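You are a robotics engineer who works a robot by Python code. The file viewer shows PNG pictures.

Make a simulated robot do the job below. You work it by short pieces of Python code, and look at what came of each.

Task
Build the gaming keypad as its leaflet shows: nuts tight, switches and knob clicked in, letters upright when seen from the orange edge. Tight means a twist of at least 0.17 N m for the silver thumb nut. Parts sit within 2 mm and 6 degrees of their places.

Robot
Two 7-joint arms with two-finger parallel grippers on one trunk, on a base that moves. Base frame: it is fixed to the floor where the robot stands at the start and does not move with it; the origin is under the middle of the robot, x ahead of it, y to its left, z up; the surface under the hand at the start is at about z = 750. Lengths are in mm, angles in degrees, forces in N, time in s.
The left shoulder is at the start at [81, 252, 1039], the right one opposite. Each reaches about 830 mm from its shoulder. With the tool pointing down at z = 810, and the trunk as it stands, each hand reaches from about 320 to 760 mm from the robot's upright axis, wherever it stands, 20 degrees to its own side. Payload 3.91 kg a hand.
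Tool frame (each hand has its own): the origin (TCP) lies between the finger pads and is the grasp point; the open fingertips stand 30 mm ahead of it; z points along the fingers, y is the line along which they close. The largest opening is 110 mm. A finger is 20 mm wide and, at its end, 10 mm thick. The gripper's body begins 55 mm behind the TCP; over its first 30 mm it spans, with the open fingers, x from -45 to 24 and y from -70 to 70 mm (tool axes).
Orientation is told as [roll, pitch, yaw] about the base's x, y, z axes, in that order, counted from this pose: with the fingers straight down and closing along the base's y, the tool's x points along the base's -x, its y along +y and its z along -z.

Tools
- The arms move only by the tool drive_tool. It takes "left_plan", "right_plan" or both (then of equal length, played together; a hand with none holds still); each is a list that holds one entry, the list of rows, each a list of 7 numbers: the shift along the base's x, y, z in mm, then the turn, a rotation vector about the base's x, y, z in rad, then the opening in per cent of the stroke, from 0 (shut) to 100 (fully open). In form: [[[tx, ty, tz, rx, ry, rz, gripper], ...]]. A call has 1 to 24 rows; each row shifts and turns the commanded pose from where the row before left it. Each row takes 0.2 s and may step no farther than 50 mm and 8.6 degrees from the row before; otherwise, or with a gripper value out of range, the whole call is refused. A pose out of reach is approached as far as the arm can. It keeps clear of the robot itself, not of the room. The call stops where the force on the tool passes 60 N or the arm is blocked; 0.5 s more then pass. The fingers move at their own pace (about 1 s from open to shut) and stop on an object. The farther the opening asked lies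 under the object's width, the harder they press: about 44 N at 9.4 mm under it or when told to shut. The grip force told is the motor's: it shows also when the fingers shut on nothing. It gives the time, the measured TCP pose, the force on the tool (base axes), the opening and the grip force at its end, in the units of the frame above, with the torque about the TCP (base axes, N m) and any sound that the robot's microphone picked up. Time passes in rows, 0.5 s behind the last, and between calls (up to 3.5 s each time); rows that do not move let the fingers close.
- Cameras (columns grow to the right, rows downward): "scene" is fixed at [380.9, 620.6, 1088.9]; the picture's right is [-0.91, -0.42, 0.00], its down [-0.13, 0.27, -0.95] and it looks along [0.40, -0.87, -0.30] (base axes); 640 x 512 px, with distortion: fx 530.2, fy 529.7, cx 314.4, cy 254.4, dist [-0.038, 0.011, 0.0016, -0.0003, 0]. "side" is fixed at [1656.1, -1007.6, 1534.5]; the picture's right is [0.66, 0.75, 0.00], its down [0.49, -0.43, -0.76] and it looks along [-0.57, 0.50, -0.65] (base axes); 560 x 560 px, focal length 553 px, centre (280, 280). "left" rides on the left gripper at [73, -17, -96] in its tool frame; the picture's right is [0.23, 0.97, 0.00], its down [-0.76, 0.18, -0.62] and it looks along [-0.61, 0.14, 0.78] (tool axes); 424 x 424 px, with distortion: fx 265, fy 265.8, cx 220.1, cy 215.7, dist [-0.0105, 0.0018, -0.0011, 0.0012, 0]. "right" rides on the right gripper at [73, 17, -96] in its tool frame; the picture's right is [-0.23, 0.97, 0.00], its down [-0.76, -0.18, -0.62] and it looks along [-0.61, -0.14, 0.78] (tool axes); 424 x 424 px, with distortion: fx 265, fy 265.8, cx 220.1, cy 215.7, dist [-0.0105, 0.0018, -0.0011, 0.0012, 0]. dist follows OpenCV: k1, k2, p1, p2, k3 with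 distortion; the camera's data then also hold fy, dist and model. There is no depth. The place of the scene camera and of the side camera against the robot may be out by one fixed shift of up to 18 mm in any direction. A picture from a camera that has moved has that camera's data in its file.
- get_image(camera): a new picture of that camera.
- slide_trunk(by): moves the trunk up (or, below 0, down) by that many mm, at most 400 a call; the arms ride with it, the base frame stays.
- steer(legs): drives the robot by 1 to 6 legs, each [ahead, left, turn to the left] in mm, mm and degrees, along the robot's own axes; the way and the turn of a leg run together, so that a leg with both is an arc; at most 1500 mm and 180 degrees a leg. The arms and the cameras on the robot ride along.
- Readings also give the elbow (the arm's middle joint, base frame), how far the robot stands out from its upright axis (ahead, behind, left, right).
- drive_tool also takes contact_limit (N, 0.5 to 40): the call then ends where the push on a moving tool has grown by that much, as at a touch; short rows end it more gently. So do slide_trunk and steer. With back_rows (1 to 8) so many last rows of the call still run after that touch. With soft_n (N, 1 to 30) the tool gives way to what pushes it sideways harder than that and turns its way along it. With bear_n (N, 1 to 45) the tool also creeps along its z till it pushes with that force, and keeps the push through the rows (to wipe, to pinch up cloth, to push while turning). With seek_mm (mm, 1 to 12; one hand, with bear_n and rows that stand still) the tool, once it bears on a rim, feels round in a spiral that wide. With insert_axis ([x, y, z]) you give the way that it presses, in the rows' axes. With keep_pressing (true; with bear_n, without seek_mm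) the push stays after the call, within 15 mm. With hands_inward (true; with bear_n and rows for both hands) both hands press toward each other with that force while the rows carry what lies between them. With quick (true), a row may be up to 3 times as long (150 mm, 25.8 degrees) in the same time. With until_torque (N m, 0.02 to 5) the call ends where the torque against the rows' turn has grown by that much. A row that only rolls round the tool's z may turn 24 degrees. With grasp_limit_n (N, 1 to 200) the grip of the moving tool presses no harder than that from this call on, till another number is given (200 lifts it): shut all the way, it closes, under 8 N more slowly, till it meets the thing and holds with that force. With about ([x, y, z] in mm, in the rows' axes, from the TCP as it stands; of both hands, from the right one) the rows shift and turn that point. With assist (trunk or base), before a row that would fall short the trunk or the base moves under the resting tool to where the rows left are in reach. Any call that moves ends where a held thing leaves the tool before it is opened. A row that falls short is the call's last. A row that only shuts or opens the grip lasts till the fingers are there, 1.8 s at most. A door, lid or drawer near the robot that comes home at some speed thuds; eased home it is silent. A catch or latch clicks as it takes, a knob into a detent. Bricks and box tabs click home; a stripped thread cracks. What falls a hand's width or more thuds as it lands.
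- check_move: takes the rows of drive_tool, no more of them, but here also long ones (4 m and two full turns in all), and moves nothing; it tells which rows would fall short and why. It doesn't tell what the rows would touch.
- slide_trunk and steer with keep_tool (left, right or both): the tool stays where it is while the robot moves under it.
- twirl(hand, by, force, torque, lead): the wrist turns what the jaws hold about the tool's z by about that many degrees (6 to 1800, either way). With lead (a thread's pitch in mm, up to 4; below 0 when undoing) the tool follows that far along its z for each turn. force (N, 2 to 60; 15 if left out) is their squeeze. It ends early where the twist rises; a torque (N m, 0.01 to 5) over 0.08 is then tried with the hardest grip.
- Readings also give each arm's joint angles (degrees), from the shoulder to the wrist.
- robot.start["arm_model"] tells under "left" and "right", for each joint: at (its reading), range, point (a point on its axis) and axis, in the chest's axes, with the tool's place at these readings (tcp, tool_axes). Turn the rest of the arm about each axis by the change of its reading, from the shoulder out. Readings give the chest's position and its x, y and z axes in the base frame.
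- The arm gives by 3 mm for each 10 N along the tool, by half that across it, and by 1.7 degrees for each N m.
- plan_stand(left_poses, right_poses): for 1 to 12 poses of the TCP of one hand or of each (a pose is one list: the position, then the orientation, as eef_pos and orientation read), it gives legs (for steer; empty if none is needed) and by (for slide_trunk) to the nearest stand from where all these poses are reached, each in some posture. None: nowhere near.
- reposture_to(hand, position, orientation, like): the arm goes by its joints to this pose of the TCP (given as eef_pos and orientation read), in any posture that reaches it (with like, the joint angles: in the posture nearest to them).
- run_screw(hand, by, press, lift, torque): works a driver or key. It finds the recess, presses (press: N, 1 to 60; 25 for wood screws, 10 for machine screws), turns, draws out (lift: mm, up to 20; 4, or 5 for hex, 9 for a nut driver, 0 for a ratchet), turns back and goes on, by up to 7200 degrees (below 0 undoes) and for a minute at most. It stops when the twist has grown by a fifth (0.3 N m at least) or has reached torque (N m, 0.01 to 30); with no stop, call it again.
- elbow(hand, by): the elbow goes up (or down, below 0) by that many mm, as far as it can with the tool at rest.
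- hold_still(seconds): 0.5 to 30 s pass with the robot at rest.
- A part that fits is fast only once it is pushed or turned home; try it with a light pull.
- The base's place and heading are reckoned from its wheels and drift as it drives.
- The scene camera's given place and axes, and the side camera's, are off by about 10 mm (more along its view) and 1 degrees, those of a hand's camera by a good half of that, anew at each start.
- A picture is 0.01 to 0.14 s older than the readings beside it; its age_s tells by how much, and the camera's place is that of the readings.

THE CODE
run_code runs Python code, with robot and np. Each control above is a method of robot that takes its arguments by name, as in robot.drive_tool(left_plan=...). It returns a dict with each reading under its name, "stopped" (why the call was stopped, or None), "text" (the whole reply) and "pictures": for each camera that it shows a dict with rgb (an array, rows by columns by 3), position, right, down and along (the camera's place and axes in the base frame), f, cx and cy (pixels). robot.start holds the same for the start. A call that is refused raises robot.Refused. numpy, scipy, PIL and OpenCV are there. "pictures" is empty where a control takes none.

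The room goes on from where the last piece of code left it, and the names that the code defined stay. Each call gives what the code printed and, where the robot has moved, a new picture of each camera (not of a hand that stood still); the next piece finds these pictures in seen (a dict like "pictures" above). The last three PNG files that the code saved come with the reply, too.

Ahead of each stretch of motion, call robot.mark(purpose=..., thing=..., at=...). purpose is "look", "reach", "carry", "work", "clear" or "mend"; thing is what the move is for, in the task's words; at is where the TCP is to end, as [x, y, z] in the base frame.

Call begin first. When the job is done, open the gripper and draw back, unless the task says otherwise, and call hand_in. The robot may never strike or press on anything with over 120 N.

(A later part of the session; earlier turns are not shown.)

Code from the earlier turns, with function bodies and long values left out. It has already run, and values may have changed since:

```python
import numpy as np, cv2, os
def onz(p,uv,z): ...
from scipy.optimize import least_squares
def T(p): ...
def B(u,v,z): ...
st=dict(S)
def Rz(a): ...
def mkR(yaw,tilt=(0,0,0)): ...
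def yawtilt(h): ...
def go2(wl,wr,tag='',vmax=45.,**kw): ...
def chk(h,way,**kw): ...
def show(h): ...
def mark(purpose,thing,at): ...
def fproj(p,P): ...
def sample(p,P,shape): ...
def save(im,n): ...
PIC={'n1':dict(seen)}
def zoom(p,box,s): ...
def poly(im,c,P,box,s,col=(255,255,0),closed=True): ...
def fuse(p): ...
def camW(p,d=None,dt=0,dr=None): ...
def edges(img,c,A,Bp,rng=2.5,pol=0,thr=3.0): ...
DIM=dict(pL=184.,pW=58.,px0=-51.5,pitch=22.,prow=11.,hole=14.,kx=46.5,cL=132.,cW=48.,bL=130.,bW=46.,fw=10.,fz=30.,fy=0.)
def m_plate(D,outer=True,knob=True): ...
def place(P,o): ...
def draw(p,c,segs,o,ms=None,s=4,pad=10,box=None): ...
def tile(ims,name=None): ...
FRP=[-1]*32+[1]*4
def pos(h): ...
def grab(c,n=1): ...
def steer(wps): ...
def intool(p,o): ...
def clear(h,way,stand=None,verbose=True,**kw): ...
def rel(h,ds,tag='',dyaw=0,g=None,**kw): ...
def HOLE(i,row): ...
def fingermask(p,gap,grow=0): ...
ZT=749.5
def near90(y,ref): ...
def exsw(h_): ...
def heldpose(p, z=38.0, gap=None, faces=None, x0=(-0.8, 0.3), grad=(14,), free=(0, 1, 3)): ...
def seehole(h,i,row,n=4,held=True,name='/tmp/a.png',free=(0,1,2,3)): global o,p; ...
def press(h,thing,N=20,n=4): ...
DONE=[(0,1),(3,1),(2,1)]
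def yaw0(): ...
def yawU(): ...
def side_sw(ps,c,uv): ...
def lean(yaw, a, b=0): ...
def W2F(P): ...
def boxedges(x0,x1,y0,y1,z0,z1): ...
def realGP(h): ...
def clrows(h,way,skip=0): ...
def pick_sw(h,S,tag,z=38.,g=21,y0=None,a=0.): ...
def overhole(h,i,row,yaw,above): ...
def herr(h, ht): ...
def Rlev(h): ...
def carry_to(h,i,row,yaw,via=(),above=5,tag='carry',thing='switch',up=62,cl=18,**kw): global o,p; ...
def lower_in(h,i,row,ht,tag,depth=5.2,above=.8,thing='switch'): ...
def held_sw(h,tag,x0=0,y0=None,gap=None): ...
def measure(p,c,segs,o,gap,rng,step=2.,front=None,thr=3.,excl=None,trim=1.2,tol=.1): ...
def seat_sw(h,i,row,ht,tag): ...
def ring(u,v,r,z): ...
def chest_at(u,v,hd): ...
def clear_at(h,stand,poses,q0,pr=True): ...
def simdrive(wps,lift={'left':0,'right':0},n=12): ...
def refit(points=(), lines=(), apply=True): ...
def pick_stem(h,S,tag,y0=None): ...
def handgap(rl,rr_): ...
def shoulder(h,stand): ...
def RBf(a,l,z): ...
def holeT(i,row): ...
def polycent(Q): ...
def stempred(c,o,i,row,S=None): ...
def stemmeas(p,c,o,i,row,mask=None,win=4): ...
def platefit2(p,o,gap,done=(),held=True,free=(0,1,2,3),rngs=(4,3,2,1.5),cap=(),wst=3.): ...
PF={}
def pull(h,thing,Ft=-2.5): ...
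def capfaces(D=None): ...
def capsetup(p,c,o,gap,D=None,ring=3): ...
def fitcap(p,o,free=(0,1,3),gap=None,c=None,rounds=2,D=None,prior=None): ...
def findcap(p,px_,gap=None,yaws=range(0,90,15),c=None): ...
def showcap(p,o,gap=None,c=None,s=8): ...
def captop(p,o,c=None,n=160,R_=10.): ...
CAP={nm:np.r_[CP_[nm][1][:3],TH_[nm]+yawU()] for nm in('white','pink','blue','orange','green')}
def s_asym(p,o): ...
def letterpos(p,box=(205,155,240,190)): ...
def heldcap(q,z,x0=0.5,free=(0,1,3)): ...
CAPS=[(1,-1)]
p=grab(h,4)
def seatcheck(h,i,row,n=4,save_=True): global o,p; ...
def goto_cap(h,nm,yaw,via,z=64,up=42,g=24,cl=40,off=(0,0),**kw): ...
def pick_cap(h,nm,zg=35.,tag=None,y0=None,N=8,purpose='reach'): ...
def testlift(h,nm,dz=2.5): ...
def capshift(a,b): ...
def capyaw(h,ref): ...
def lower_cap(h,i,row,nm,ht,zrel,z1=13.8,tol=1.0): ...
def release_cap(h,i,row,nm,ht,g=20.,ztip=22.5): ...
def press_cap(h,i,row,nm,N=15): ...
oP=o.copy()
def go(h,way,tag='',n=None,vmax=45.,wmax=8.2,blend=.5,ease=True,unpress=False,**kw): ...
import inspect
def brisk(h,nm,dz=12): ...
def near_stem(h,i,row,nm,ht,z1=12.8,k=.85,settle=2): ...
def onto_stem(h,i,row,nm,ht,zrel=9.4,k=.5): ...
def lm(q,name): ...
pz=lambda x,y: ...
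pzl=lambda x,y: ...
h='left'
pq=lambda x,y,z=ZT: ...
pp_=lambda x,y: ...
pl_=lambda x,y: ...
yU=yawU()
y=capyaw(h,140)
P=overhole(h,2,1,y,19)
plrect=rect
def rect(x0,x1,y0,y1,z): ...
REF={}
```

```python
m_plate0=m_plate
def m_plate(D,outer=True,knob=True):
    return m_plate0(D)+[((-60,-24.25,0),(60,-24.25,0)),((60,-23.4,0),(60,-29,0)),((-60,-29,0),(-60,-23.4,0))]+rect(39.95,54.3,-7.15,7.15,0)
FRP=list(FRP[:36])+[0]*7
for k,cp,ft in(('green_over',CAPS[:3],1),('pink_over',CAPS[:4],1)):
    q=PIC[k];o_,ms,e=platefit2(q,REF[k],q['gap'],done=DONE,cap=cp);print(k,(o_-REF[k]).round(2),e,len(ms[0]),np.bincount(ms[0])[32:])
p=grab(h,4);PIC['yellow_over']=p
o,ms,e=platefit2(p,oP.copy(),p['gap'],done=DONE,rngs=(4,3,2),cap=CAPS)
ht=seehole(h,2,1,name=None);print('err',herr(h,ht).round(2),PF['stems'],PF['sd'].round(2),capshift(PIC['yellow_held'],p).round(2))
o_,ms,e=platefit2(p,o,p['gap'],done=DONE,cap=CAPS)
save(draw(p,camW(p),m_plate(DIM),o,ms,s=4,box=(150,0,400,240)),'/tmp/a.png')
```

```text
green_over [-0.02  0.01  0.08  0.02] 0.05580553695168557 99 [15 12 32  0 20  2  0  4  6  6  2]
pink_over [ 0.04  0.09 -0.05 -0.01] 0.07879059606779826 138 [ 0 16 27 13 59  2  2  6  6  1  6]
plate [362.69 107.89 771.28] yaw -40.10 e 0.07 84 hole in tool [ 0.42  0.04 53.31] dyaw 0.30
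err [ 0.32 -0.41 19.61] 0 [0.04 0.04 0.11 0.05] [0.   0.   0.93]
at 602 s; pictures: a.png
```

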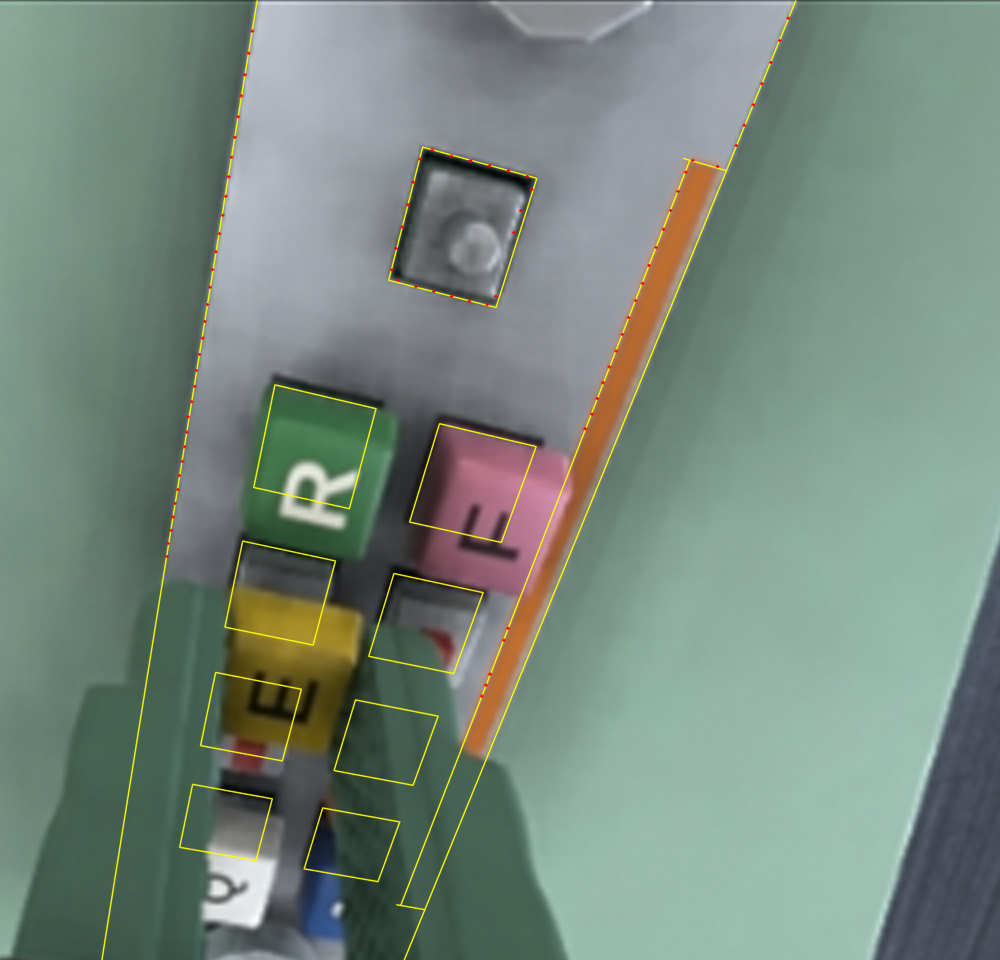

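```python
ht=near_stem(h,2,1,'yellow',ht,z1=13.,k=.7,settle=1)
if np.linalg.norm(herr(h,ht)[:2])<1.0:
    ht=onto_stem(h,2,1,'yellow',ht,zrel=9.5,k=.55);e=herr(h,ht)
    if e[2]<11.3 and np.linalg.norm(e[:2])<.75 and st[h+'_force'][2]<2.5: out=release_cap(h,2,1,'yellow',ht)
```

```text
left uvz [362.6  120.7  818.23] yaw 139.6 tilt [ 0.22 -0.05] F [-0.6, -0.6, -0.3] Tq [0.02, -0.01, 0.03] gap 16.8 grip 8.2 q [85.4, 14.5, -71.0, 52.4, -116.9, 84.1, 33.4] elbow [ 159.1   349.26 1054.7 ]
plate [363.3  108.12 771.56] yaw -39.97 e 0.07 78 hole in tool [ 0.87  0.13 46.62] dyaw 0.43
err [ 0.77 -0.32 12.92] 0 [0.04 0.04 0.11 0.06]
STOPPED: stopped in row 5 (left hand): the force on the tool changed by as much as was asked; the commanded pose now lies on the row's line, as far along as the tool got
left uvz [362.36 119.43 815.69] yaw 139.6 tilt [ 0.22 -0.05] F [-0.2, -0.5, -0.6] Tq [0.02, -0.01, -0.01] gap 16.8 grip 8.6 q [85.4, 14.1, -71.1, 51.5, -116.9, 83.8, 33.0] elbow [ 160.73  346.88 1051.5 ]
plate [363.07 108.52 771.39] yaw -40.07 e 0.06 80 hole in tool [-0.34 -0.46 44.72] dyaw 0.33
err [-0.44 -0.91 11.02] cap shift [0.   0.   0.94]
at 604 s; pictures: scene, left, side
```

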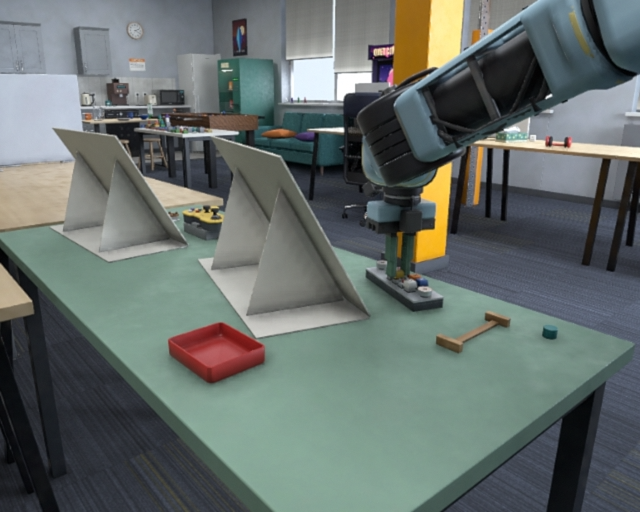

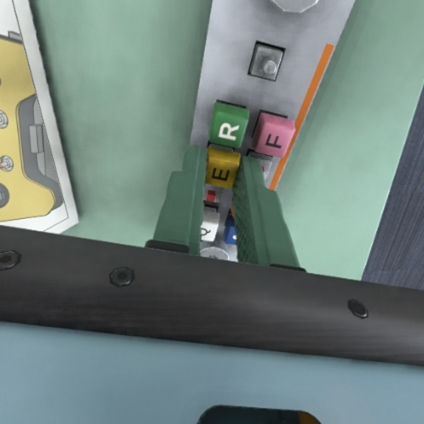

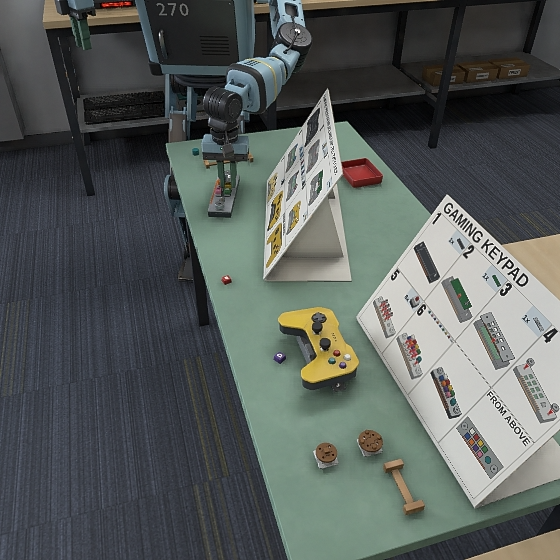

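```python
e=herr(h,ht);l=Rlev(h)@np.r_[e[:2]*.75,0]
rel(h,[l+[0,0,.3],[0,0,0]],'yellow_fix');ht=seehole(h,2,1,name=None);e=herr(h,ht);print(e.round(2))
if np.linalg.norm(e[:2])<.6:
    ht=onto_stem(h,2,1,'yellow',ht,zrel=9.6,k=.3);e=herr(h,ht)
    if e[2]<11.3 and np.linalg.norm(e[:2])<.7 and st[h+'_force'][2]<2.5: out=release_cap(h,2,1,'yellow',ht)
```

```text
plate [363.04 108.13 770.96] yaw -40.08 e 0.07 79 hole in tool [ 0.07  0.8  45.27] dyaw 0.32
[-0.03  0.35 11.57]
STOPPED: stopped in row 4 (left hand): the force on the tool changed by as much as was asked; the commanded pose now lies on the row's line, as far along as the tool got
left uvz [362.78 119.16 814.9 ] yaw 139.6 tilt [ 0.22 -0.05] F [1.0, -0.3, 0.3] Tq [0.02, 0.0, -0.03] gap 16.8 grip 8.6 q [85.3, 14.1, -71.1, 51.6, -116.9, 83.7, 33.1] elbow [ 156.73  344.74 1054.2 ]
plate [363.4  107.5  770.74] yaw -40.07 e 0.07 84 hole in tool [-0.01 -0.15 44.31] dyaw 0.33
err [-0.11 -0.6  10.61] cap shift [0.   0.   0.94]
left uvz [362.98 119.22 823.54] yaw 139.6 tilt [ 0.22 -0.05] F [0.0, 0.3, 1.0] Tq [-0.01, -0.01, 0.0] gap 19.6 grip 0.0 q [85.8, 14.7, -71.0, 52.9, -116.7, 84.7, 33.6] elbow [ 162.01  348.32 1057.8 ]
plate [363.35 107.34 770.88] -40.0 cap vs hole [ 0.49 -0.09  7.35 -1.33  6.86] stems 1 hole in tool [ 0.11 -0.06 52.59]
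at 608 s; pictures: scene, left, side, a.png
```

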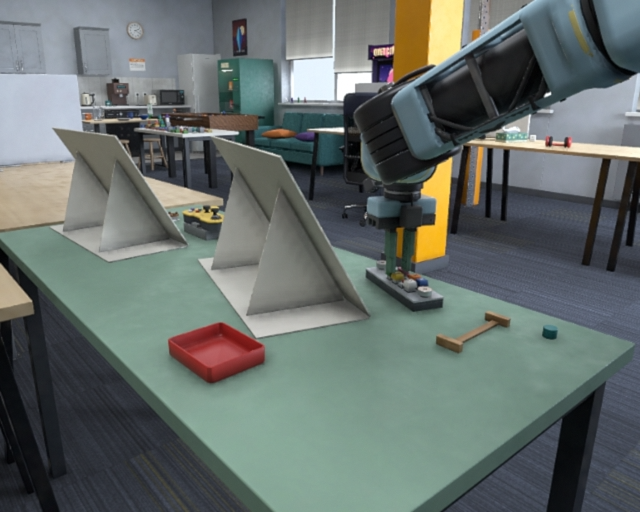

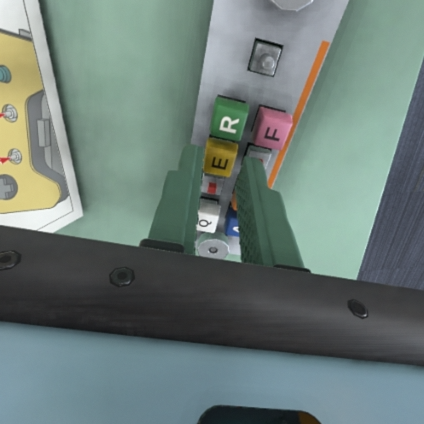

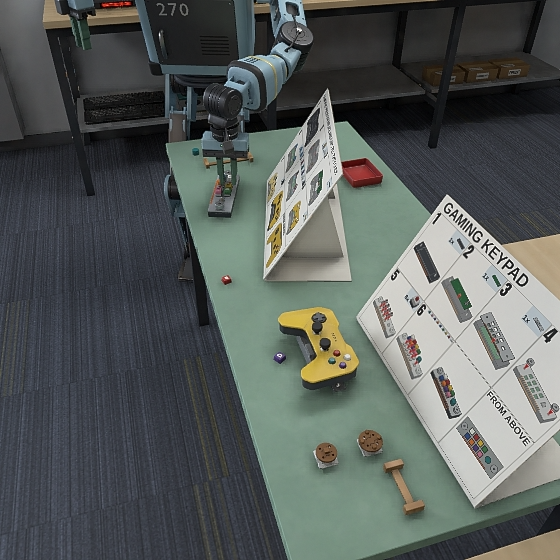

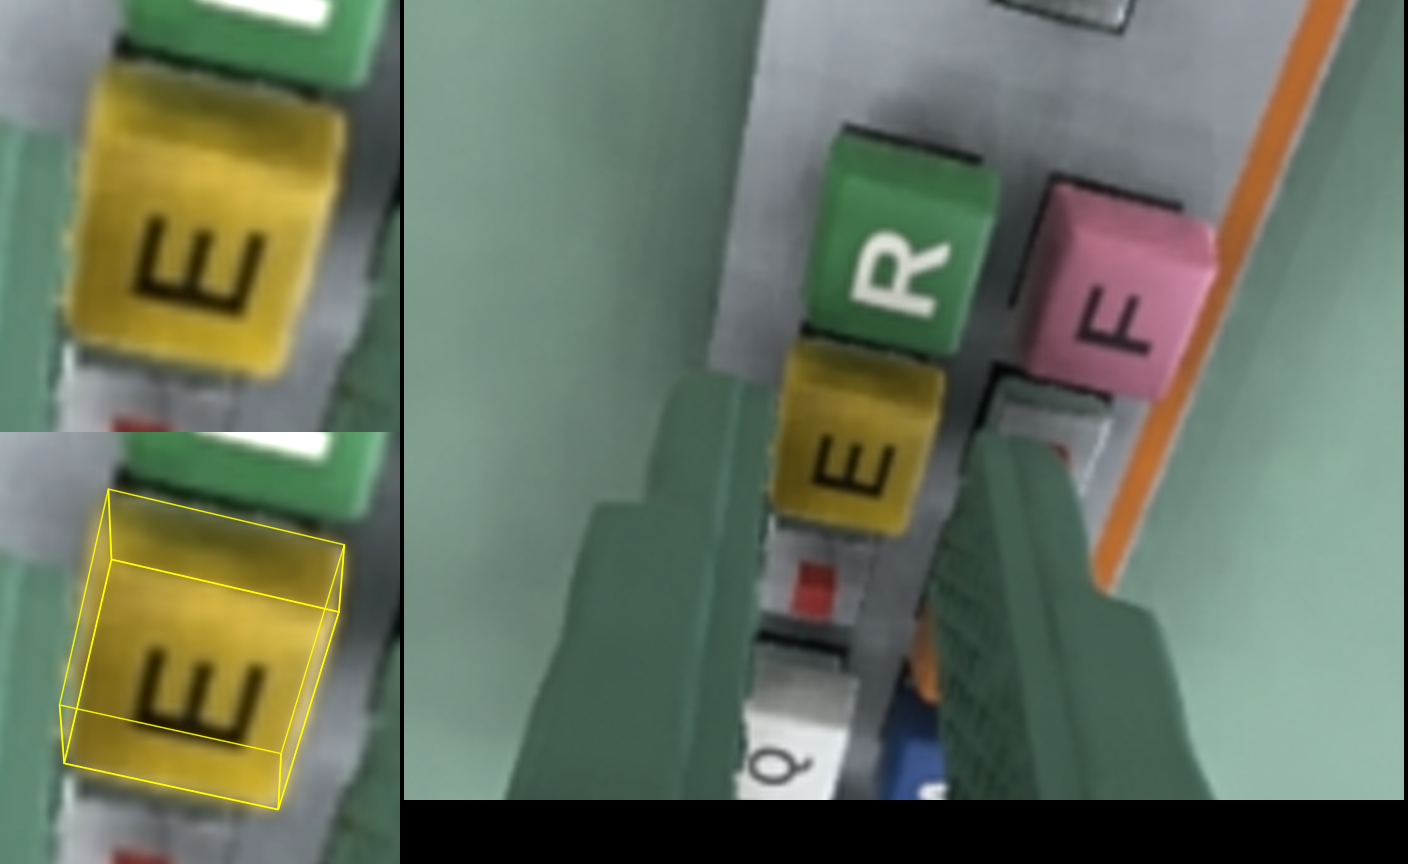

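```python
top=press_cap(h,2,1,'yellow')
save(zoom(p,(130,30,350,260),4),'/tmp/a.png');print(CAPS)
```

```text
left uvz [362.56 120.88 819.31] yaw 139.6 tilt [ 0.37 -0.18] F [-0.8, 3.7, 17.8] Tq [0.13, 0.07, -0.02] gap 2.1 grip 0.0 q [85.7, 14.0, -71.1, 51.2, -116.8, 84.0, 32.9] elbow [ 158.41  342.81 1055.6 ]
plate [362.63 108.32 770.6 ] yaw -40.07 e 0.07 91 hole in tool [-0.39  0.22 47.94] dyaw 0.33
cap top above plate 17.94 snap False
[(1, -1), (0, -1), (0, 1), (3, 1), (3, -1), (2, 1)]
at 611 s; pictures: scene, left, side, a.png
```

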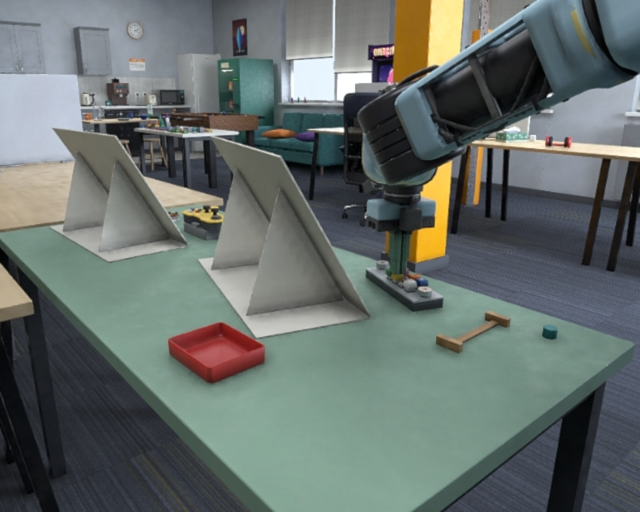

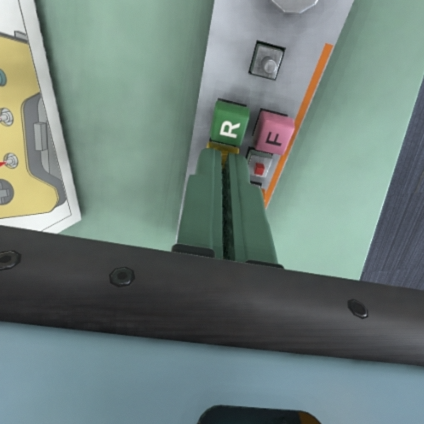

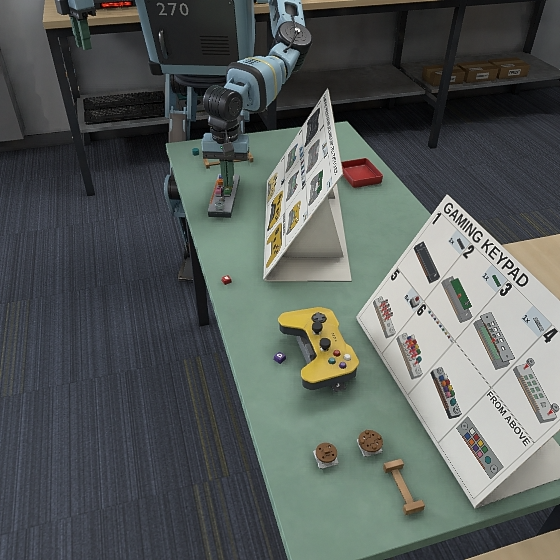

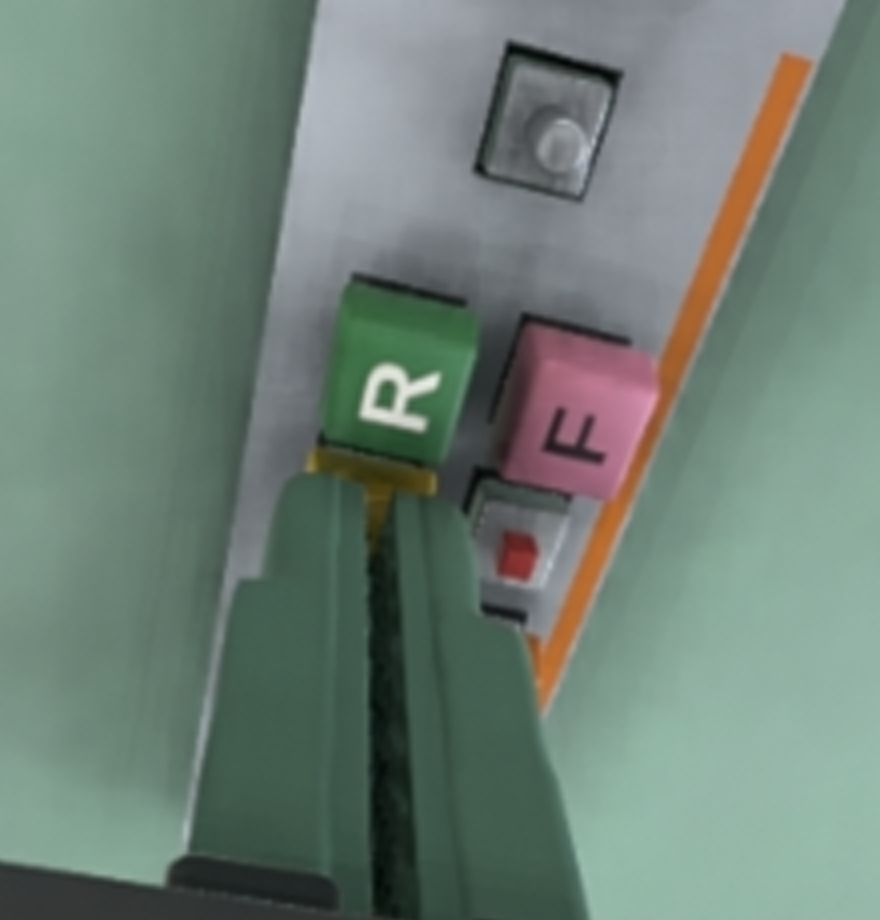

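```python
oP[:]=o;hd=st['robot x, y, heading'][2]
w=[dict(d=[0,0,45],r=35),dict(p=B(230,190,885),yaw=hd+125,g=32,r=70),dict(p=RBf(380,230,900),yaw=hd+70)]
b=clear(h,w);t=chk(h,w);print(t);assert min(v[0] for v in b.values())>40 and 'every row' in t
mark('clear','yellow keycap',RBf(380,230,900));go(h,w,'travel',unpress=True);show(h)
WP=[(u,v,a+yU) for u,v,a in [(-345,-10,14),(-215,-290,50),(250,-365,84)]]
simdrive(WP+[(448,-264,90+yU)])
```

```text
left clearance {'upper': (142, 1), 'elbow': (133, 1), 'fore': (99, 3), 'wrist': (137, 0), 'body': (100, 0), 'fing': (95, 5)} of 16 ik err 0.0 q [85.0, 54.0, -79.0, 125.0, -108.0, 91.0, -40.0] elbow [ 122.  568. 1099.]
every row is in reach
left uvz [164.62 262.6  902.83] yaw 31.4 tilt [ 0.48 -0.41] F [0.3, -0.1, 0.6] Tq [-0.01, -0.02, 0.03] gap 32.4 grip 0.0 q [84.7, 54.3, -77.9, 125.8, -108.2, 91.6, -40.3] elbow [ 122.9   565.49 1096.6 ]
leg -70 -178 32 min table dist 279
leg -39 -311 36 min table dist 341
leg 114 -464 34 min table dist 350
leg 111 -193 6 min table dist 264
{'desk': 946, 'left arm': 175, 'left hand': 147, 'right arm': 238, 'right hand': 130}
at 614 s; pictures: scene, left, side
```

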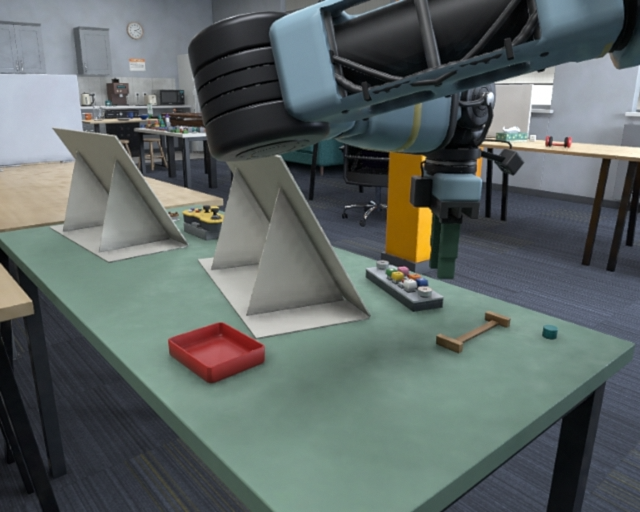

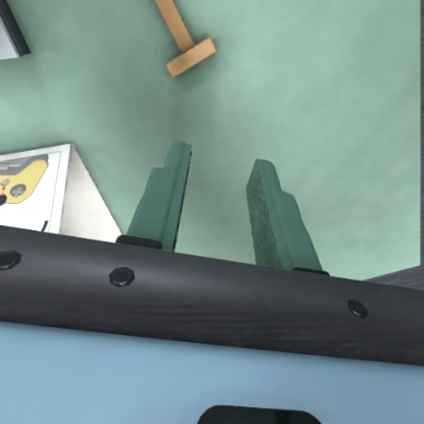

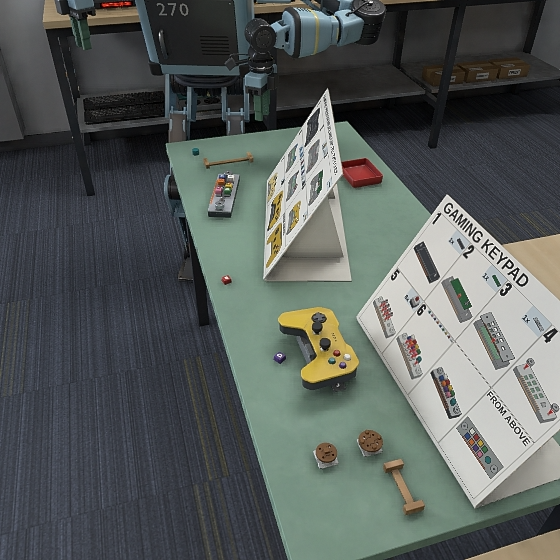

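```python
WP=[(u,v,a+yU) for u,v,a in [(-345,-10,14),(-215,-290,50),(330,-355,87)]];simdrive(WP)
mark('reach','knob',B(92,76,785))
r=steer(WP)
pl,pr=grab('left',4),grab('right',4);PIC['R2_l'],PIC['R2_r']=pl,pr
save(np.hstack([lm(pl,'l')[:620],lm(pr,'r')[:620]]),'/tmp/a.png')
```

```text
leg -70 -178 32 min table dist 279
leg -39 -311 36 min table dist 341
leg 142 -540 37 min table dist 350
{'desk': 1072, 'left arm': 175, 'left hand': 147, 'right arm': 321, 'right hand': 240}
None
robot uv [ 331.68 -355.46] heading 66.7 chest [468.3, -645.4, 1195.3] out [446.0, 280.0, 573.0, 577.0]
at 624 s; pictures: scene, right, left, side, a.png
```

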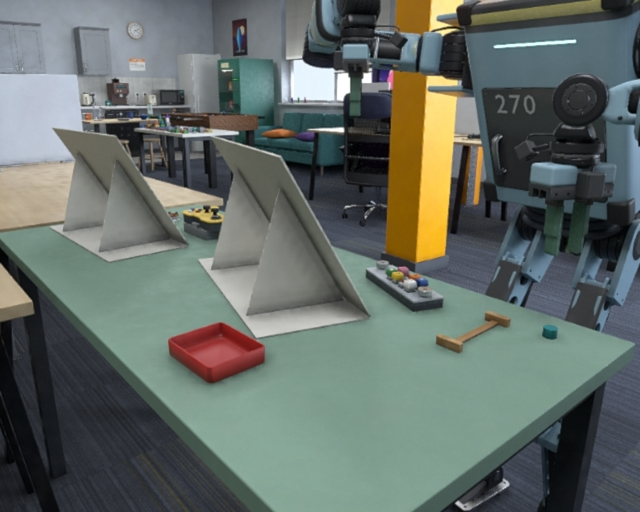

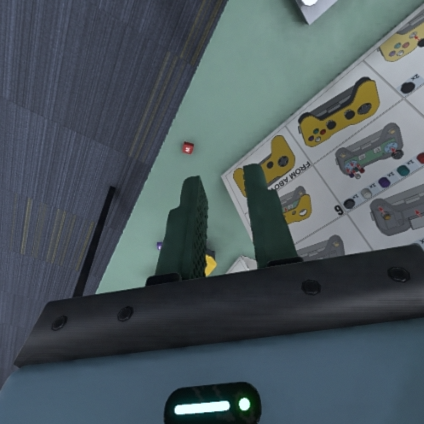

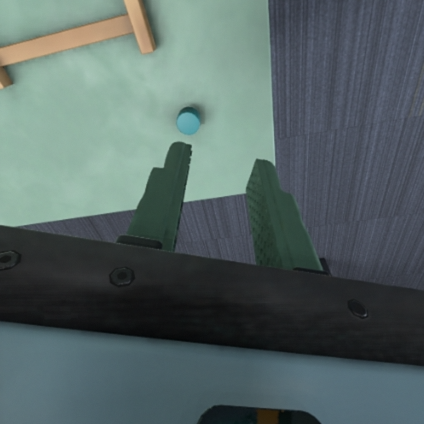

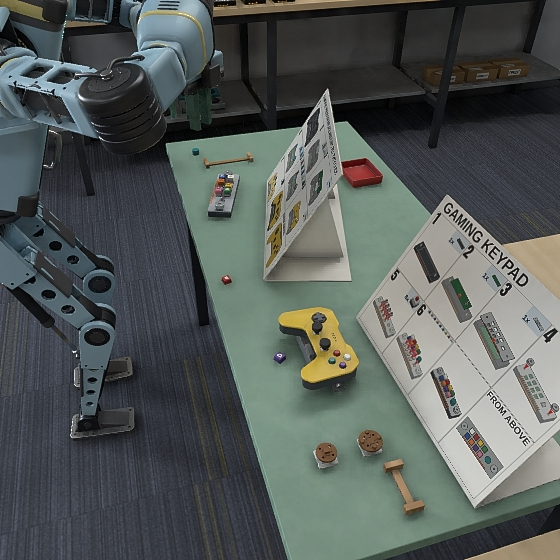

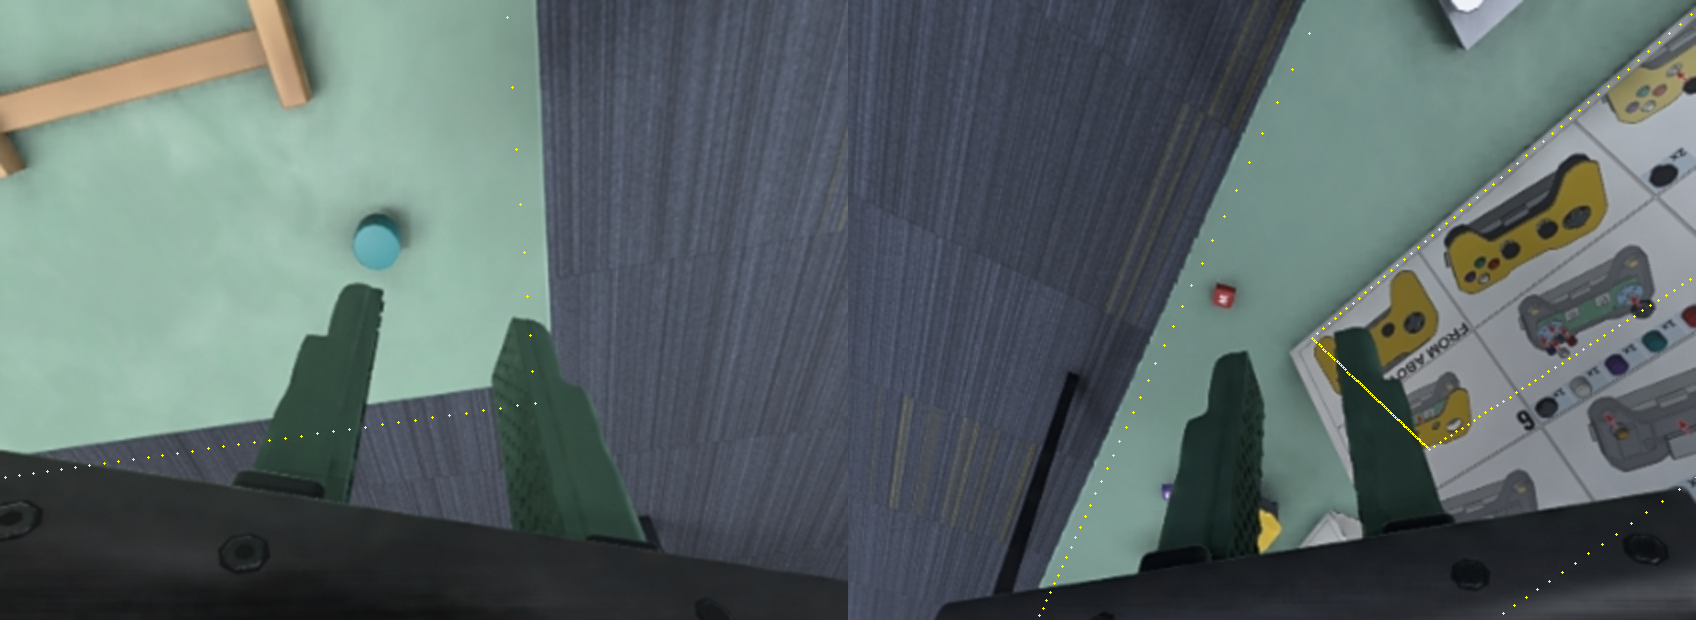

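```python
c=camW(pr);cl_=camW(pl)
A=[pzl(538,2),pzl(551,310),pz(1305,2),pz(1043,585)];Bv=[pzl(40,453),pzl(490,387)];f4=pz(1290,352)
print([T(v)[:2].round(1) for v in A+Bv+[f4]])
refit(points=[((710,118),f4,.2)],lines=[(1,0,v,w_) for v,w_ in zip(A,(1,1,1,.5))]+[(0,0,v,1) for v in Bv]);yU=yawU()
oP[:2]=B(362.5,108.3,0)[:2];oP[2]=771;oP[3]=yU-19.55
print('plate corner seen',T(onz(c,((1466-848)/2-.25,49/2-.25),771)),'model',T(place([92,29,0],oP)))
kn=onz(cl_,(376.5/2-.25,246/2-.25),ZT+13);rd=onz(c,((1224-848)/2-.25,296/2-.25),ZT+7);print('knob',T(kn),'red',T(rd))
x,y_,hd=st['robot x, y, heading'];S_=(*T([x,y_,0])[:2],hd)
for hh,pts in(('left',[(92,76,785,160),(407,92,815,160)]),('right',[(692,40,783,13.3),(692,40,783,103.3),(341,127,820,70),(341,127,820,-20),(938,87,783,0),(938,87,783,45),(938,87,783,90),(355,99,820,70)])):
    for u,v,z,yy in pts: print((u,v,yy),end=' ');clear_at(hh,S_,[(B(u,v,z),mkR(yy+yU))]*3,[80,40,-75,100,-110,80,-30] if hh=='left' else [100,50,-90,110,-100,85,-30])
C,e=fitcap(pr,[rd[0],rd[1],ZT,13.3+yU],gap=pr['gap']);print(T(C[:3]),C[3]-yU,e);CAP['red']=C
tile([zoom(pl,(165,95,215,145),10),showcap(pr,C,s=12),captop(pr,C,n=300,R_=9)],'/tmp/a.png')
```

```text
[array([181.8, -11.4]), array([ 57.8, -11.3]), array([502.5, -10.9]), array([1220.1,  -13.3]), array([ 15. , 308.2]), array([16. , 24.5]), array([732.8, 107.1])]
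frame [ 282.9 -241.6] -20.55 res [ 1.4  0.1 -0.1 -0.1  0.5 -0.7 -0.7  0.4]
robot uv [ 316.3  -344.09] heading 66.7 chest [468.3, -645.4, 1195.3] out [446.0, 280.0, 573.0, 577.0]
plate corner seen [457.14 102.75 771.  ] model [458.9  104.84 771.  ]
knob [ 93.72  77.29 762.5 ] red [693.15  39.26 756.5 ]
(92, 76, 160) left (np.float64(316.30086366493026), np.float64(-344.0861345034368), 66.7) {'upper': 588, 'elbow': 579, 'fore': 324, 'wrist': 259, 'body': 222} err 0.0 q [75, 51, -84, 110, -119, 78, -46] elbow [-164.  -78. 1054.]
(407, 92, 160) left (np.float64(316.30086366493026), np.float64(-344.0861345034368), 66.7) {'upper': 344, 'elbow': 335, 'fore': 186, 'wrist': 137, 'body': 100} err 0.0 q [83, 0, -87, 77, -118, 87, -30] elbow [ 111.   12. 1035.]
(692, 40, 13.3) right (np.float64(316.30086366493026), np.float64(-344.0861345034368), 66.7) {'upper': 351, 'elbow': 342, 'fore': 154, 'wrist': 94, 'body': 54} err 0.0 q [87, 65, -100, 108, -111, 64, -58] elbow [ 865. -171. 1117.]
(692, 40, 103.3) right (np.float64(316.30086366493026), np.float64(-344.0861345034368), 66.7) {'upper': 355, 'elbow': 346, 'fore': 154, 'wrist': 94, 'body': 66} err 0.0 q [93, 65, -107, 108, -109, 62, -147] elbow [ 864. -164. 1128.]
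(341, 127, 70) right (np.float64(316.30086366493026), np.float64(-344.0861345034368), 66.7) {'upper': 229, 'elbow': 220, 'fore': 163, 'wrist': 126, 'body': 103} err 0.0 q [95, 10, -99, 82, -105, 77, -88] elbow [ 615.    9. 1089.]
(341, 127, -20) right (np.float64(316.30086366493026), np.float64(-344.0861345034368), 66.7) {'upper': 224, 'elbow': 215, 'fore': 163, 'wrist': 126, 'body': 89} err 0.0 q [90, 11, -93, 82, -110, 81, 1] elbow [ 617.    1. 1068.]
(938, 87, 0) right (np.float64(316.30086366493026), np.float64(-344.0861345034368), 66.7) {'upper': 353, 'elbow': 344, 'fore': 125, 'wrist': 37, 'body': 21} err 0.0 q [83, 66, -89, 61, -88, 63, -99] elbow [ 867. -179. 1112.]
(938, 87, 45) right (np.float64(316.30086366493026), np.float64(-344.0861345034368), 66.7) {'upper': 353, 'elbow': 344, 'fore': 125, 'wrist': 37, 'body': 21} err 0.0 q [83, 66, -88, 61, -88, 63, -144] elbow [ 867. -179. 1112.]
(938, 87, 90) right (np.float64(316.30086366493026), np.float64(-344.0861345034368), 66.7) {'upper': 380, 'elbow': 371, 'fore': 134, 'wrist': 37, 'body': 21} err 33.0 q [103, 68, -119, 73, -90, 52, -170] elbow [ 873. -176. 1151.]
(355, 99, 70) right (np.float64(316.30086366493026), np.float64(-344.0861345034368), 66.7) {'upper': 227, 'elbow': 218, 'fore': 180, 'wrist': 146, 'body': 123} err 0.0 q [95, 14, -100, 91, -107, 77, -83] elbow [ 638.    5. 1090.]
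[694.67  39.23 749.5 ] 13.521441093441721 2.4208231764191077
at 624 s; pictures: a.png
```

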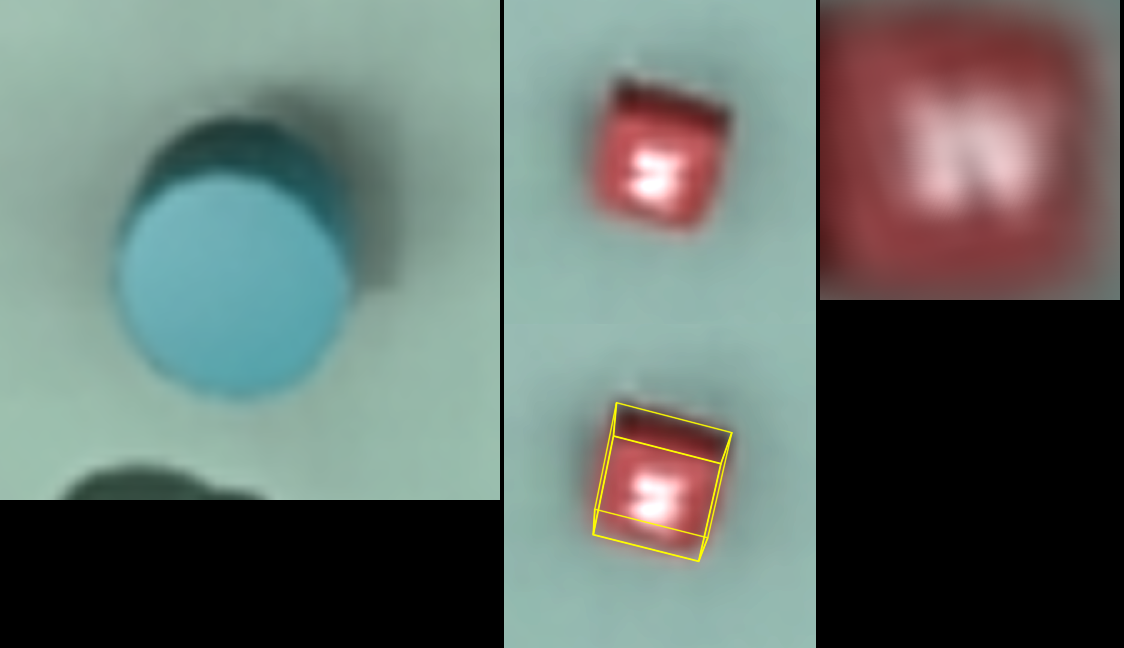

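```python
yK=oP[3]+180;KN=np.r_[kn[:2],ZT]
wl=[dict(p=np.r_[KN[:2],ZT+95],yaw=yK,tilt=[0,0,0],g=32,r=20),dict(p=np.r_[KN[:2],ZT+64])]
C=CAP['red'];yR=near90(C[3],yawtilt('right')[0]);print(yR-yU)
wr=[dict(p=np.r_[C[:2],ZT+130]+Rz(yU)@[-10,-10,0],yaw=yR,tilt=[0,0,0],g=24,r=40),dict(p=np.r_[C[:2],ZT+60])]
GP=realGP('left');bl=clear('left',wl);GP=realGP('right');br=clear('right',wr);tl,tr=chk('left',wl),chk('right',wr);print(tl,tr)
assert min(v[0] for v in list(bl.values())+list(br.values()))>40 and 'every row' in tl and 'every row' in tr
mark('reach','knob',np.r_[KN[:2],ZT+34]);go2(wl,wr,'knob_pre');show('left');show('right')
pk_=grab('left',6);PIC['knob_pre']=pk_;q=grab('right',6);PIC['red_pre']=q
C,e=fitcap(q,C,gap=q['gap']);print(T(C[:3]),C[3]-yU,e,intool(q,C).round(2));CAP['red']=C
tile([zoom(pk_,(180,105,260,185),7),showcap(q,C),captop(q,C,n=300,R_=9)],'/tmp/a.png')
```

```text
13.521441093441721
left clearance {'upper': (593, 3), 'elbow': (585, 3), 'fore': (334, 3), 'wrist': (269, 3), 'body': (232, 3), 'fing': (241, 3)} of 4 ik err 0.0 q [78.0, 51.0, -82.0, 113.0, -116.0, 81.0, -45.0] elbow [-167.  -76. 1064.]
right clearance {'upper': (364, 8), 'elbow': (355, 8), 'fore': (167, 8), 'wrist': (107, 8), 'body': (67, 8), 'fing': (63, 8)} of 9 ik err 0.0 q [89.0, 68.0, -98.0, 111.0, -109.0, 67.0, -59.0] elbow [ 871. -180. 1127.]
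every row is in reach every row is in reach
left uvz [ 92.38  77.54 814.15] yaw 139.5 tilt [-0.16  0.27] F [1.1, 0.5, -0.5] Tq [0.0, -0.03, 0.0] gap 32.4 grip 0.1 q [77.3, 51.5, -81.1, 112.7, -116.0, 81.7, -45.7] elbow [-168.62  -73.27 1061.6 ]
right uvz [693.47  38.94 808.15] yaw -7.1 tilt [-0.3   0.04] F [0.0, 0.9, 0.3] Tq [-0.01, -0.03, 0.0] gap 23.7 grip 0.0 q [87.5, 67.4, -95.5, 110.5, -109.0, 68.2, -59.1] elbow [ 869.82 -178.56 1121.5 ]
[692.93  42.4  749.5 ] 13.435338744311789 4.483214278786463 [-0.49  3.97 58.59]
at 626 s; pictures: scene, right, left, side, a.png
```

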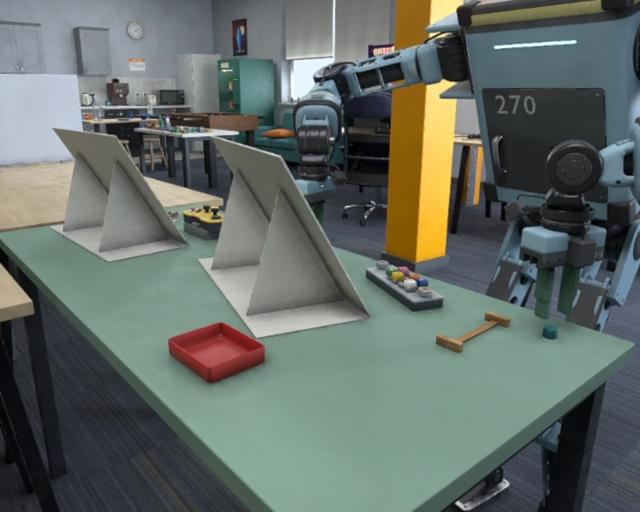

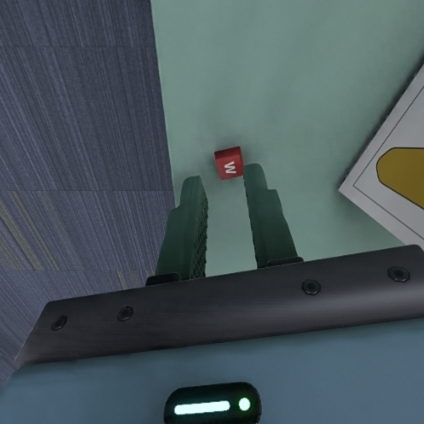

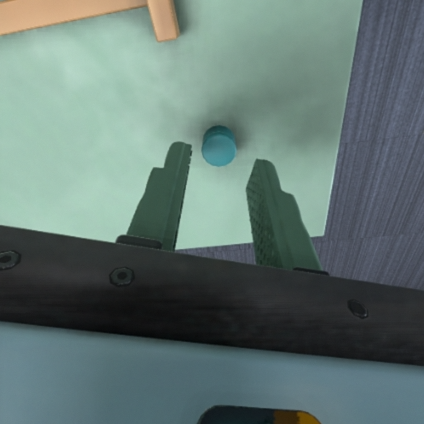

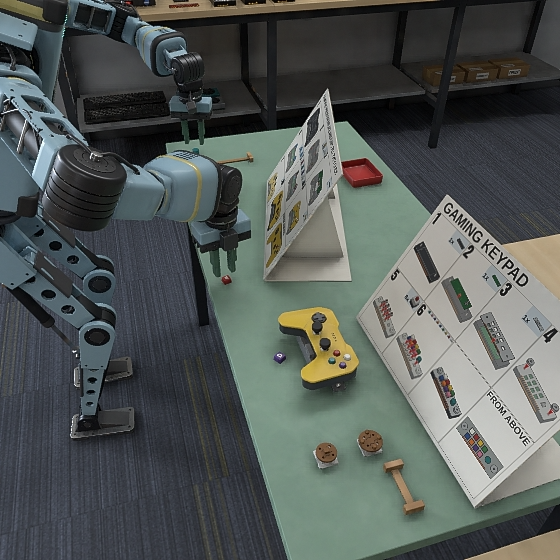

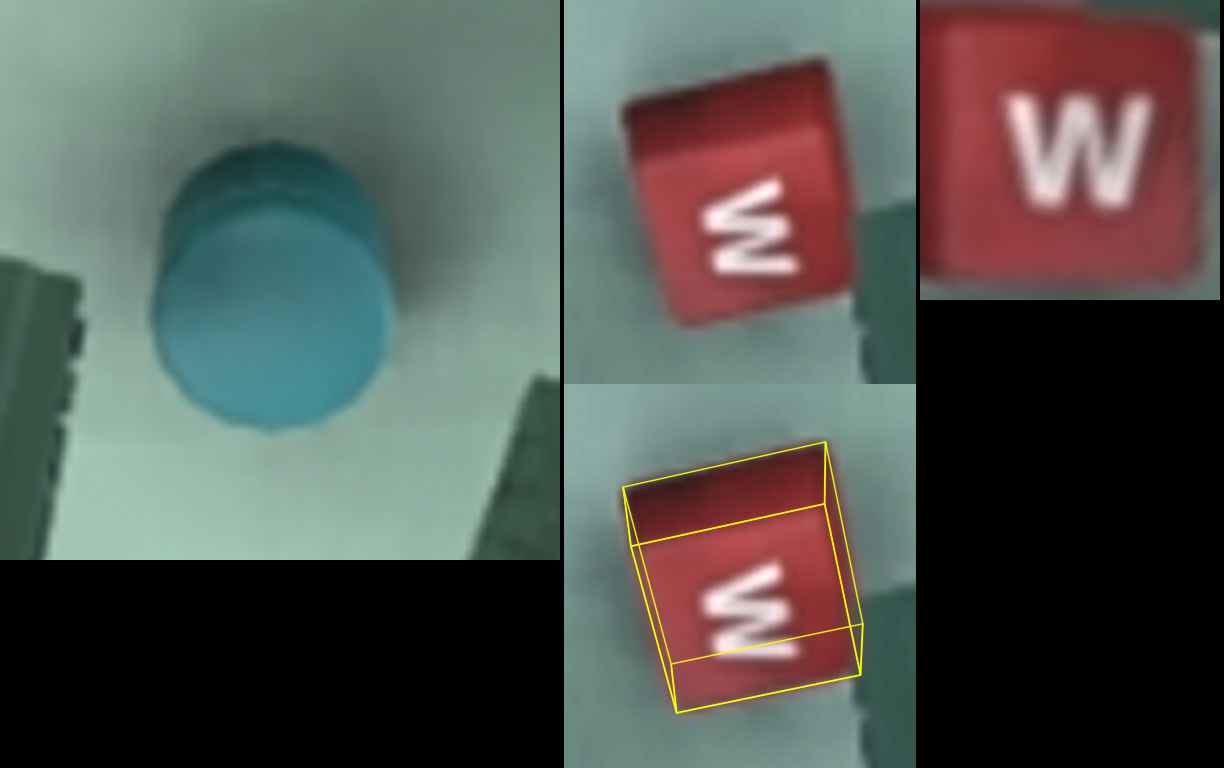

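```python
def knobedges(q,c,K,D,rng=2.,gap=None,up=np.array([0,0,1.])):
    a=np.radians(np.arange(0,360,7.5));U=np.c_[np.cos(a),np.sin(a),0*a];Tn=np.c_[-np.sin(a),np.cos(a),0*a];v=np.array(c['position'])-K;v[2]=0;v/=np.linalg.norm(v);d=U@v;out=[]
    for r_,z,m,tag in((D['r1'],D['h'],d<-.05,1),(D['r0'],0,d>.3,0)):
        A=K+U[m]*r_+[0,0,z];e_,n,ok,gs=edges(q['rgb'].astype(np.float32),c,A,A+Tn[m]*.1,rng,0,3.)
        if gap is not None:
            fm=fingermask(q,gap,1);ij=np.clip(e_.round().astype(int),0,423);ok&=fm[ij[:,1],ij[:,0]]==0
        out.append((U[m][ok],tag,e_[ok],n[ok]))
    return out
def knobres(c,K,D,ms): return np.concatenate([((fproj(c,K+U*(D['r1'] if t else D['r0'])+[0,0,D['h']*t])-e_)*n).sum(1) for U,t,e_,n in ms if len(U)])
KD=dict(r0=10.,r1=10.,h=13.);qs=[PIC['R2_l'],PIC['knob_pre']];cs=[camW(q) for q in qs]
Ks=[np.r_[onz(cs[0],(188,122.7),ZT+13)[:2],ZT],np.r_[onz(cs[1],(218.7,150),ZT+13)[:2],ZT]]
for rng in(3,2,1.5,1.5):
    M=[knobedges(q,c,K,KD,rng) for q,c,K in zip(qs,cs,Ks)]
    def f(x):
        D=dict(r0=x[0],r1=x[1],h=x[2]);return np.concatenate([knobres(c,np.r_[x[3+2*i:5+2*i],ZT],D,m) for i,(c,m) in enumerate(zip(cs,M))])
    s=least_squares(f,[KD['r0'],KD['r1'],KD['h'],*Ks[0][:2],*Ks[1][:2]],loss='cauchy',f_scale=.3,diff_step=1e-4);x=s.x;KD=dict(r0=x[0],r1=x[1],h=x[2]);Ks=[np.r_[x[3:5],ZT],np.r_[x[5:7],ZT]]
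print(KD,T(Ks[0]),T(Ks[1]),np.median(np.abs(s.fun)),intool(qs[1],Ks[1]).round(2))
def showknob(q,K,D=None,c=None,s=7):
    D=KD if D is None else D;c=camW(q) if c is None else c;u=fproj(c,K+[0,0,6])[0];box=(int(u[0])-35,int(u[1])-35,int(u[0])+35,int(u[1])+35);im=zoom(q,box,s);a=np.radians(np.arange(0,360,10))
    for r_,z in((D['r0'],0),(D['r1'],D['h'])):poly(im,c,K+np.c_[np.cos(a)*r_,np.sin(a)*r_,0*a+z],box,s,(255,255,0),True)
    return im
tile([showknob(q,K) for q,K in zip(qs,Ks)]+[zoom(grab('scene',6),(530,315,570,350),12)],'/tmp/a.png')
```

```text
{'r0': np.float64(10.385438341623328), 'r1': np.float64(10.270129573229118), 'h': np.float64(13.974617138662111)} [ 93.52  77.74 749.5 ] [ 92.46  78.28 749.5 ] 0.09146483994677398 [-0.09 -0.46 64.74]
at 626 s; pictures: a.png
```

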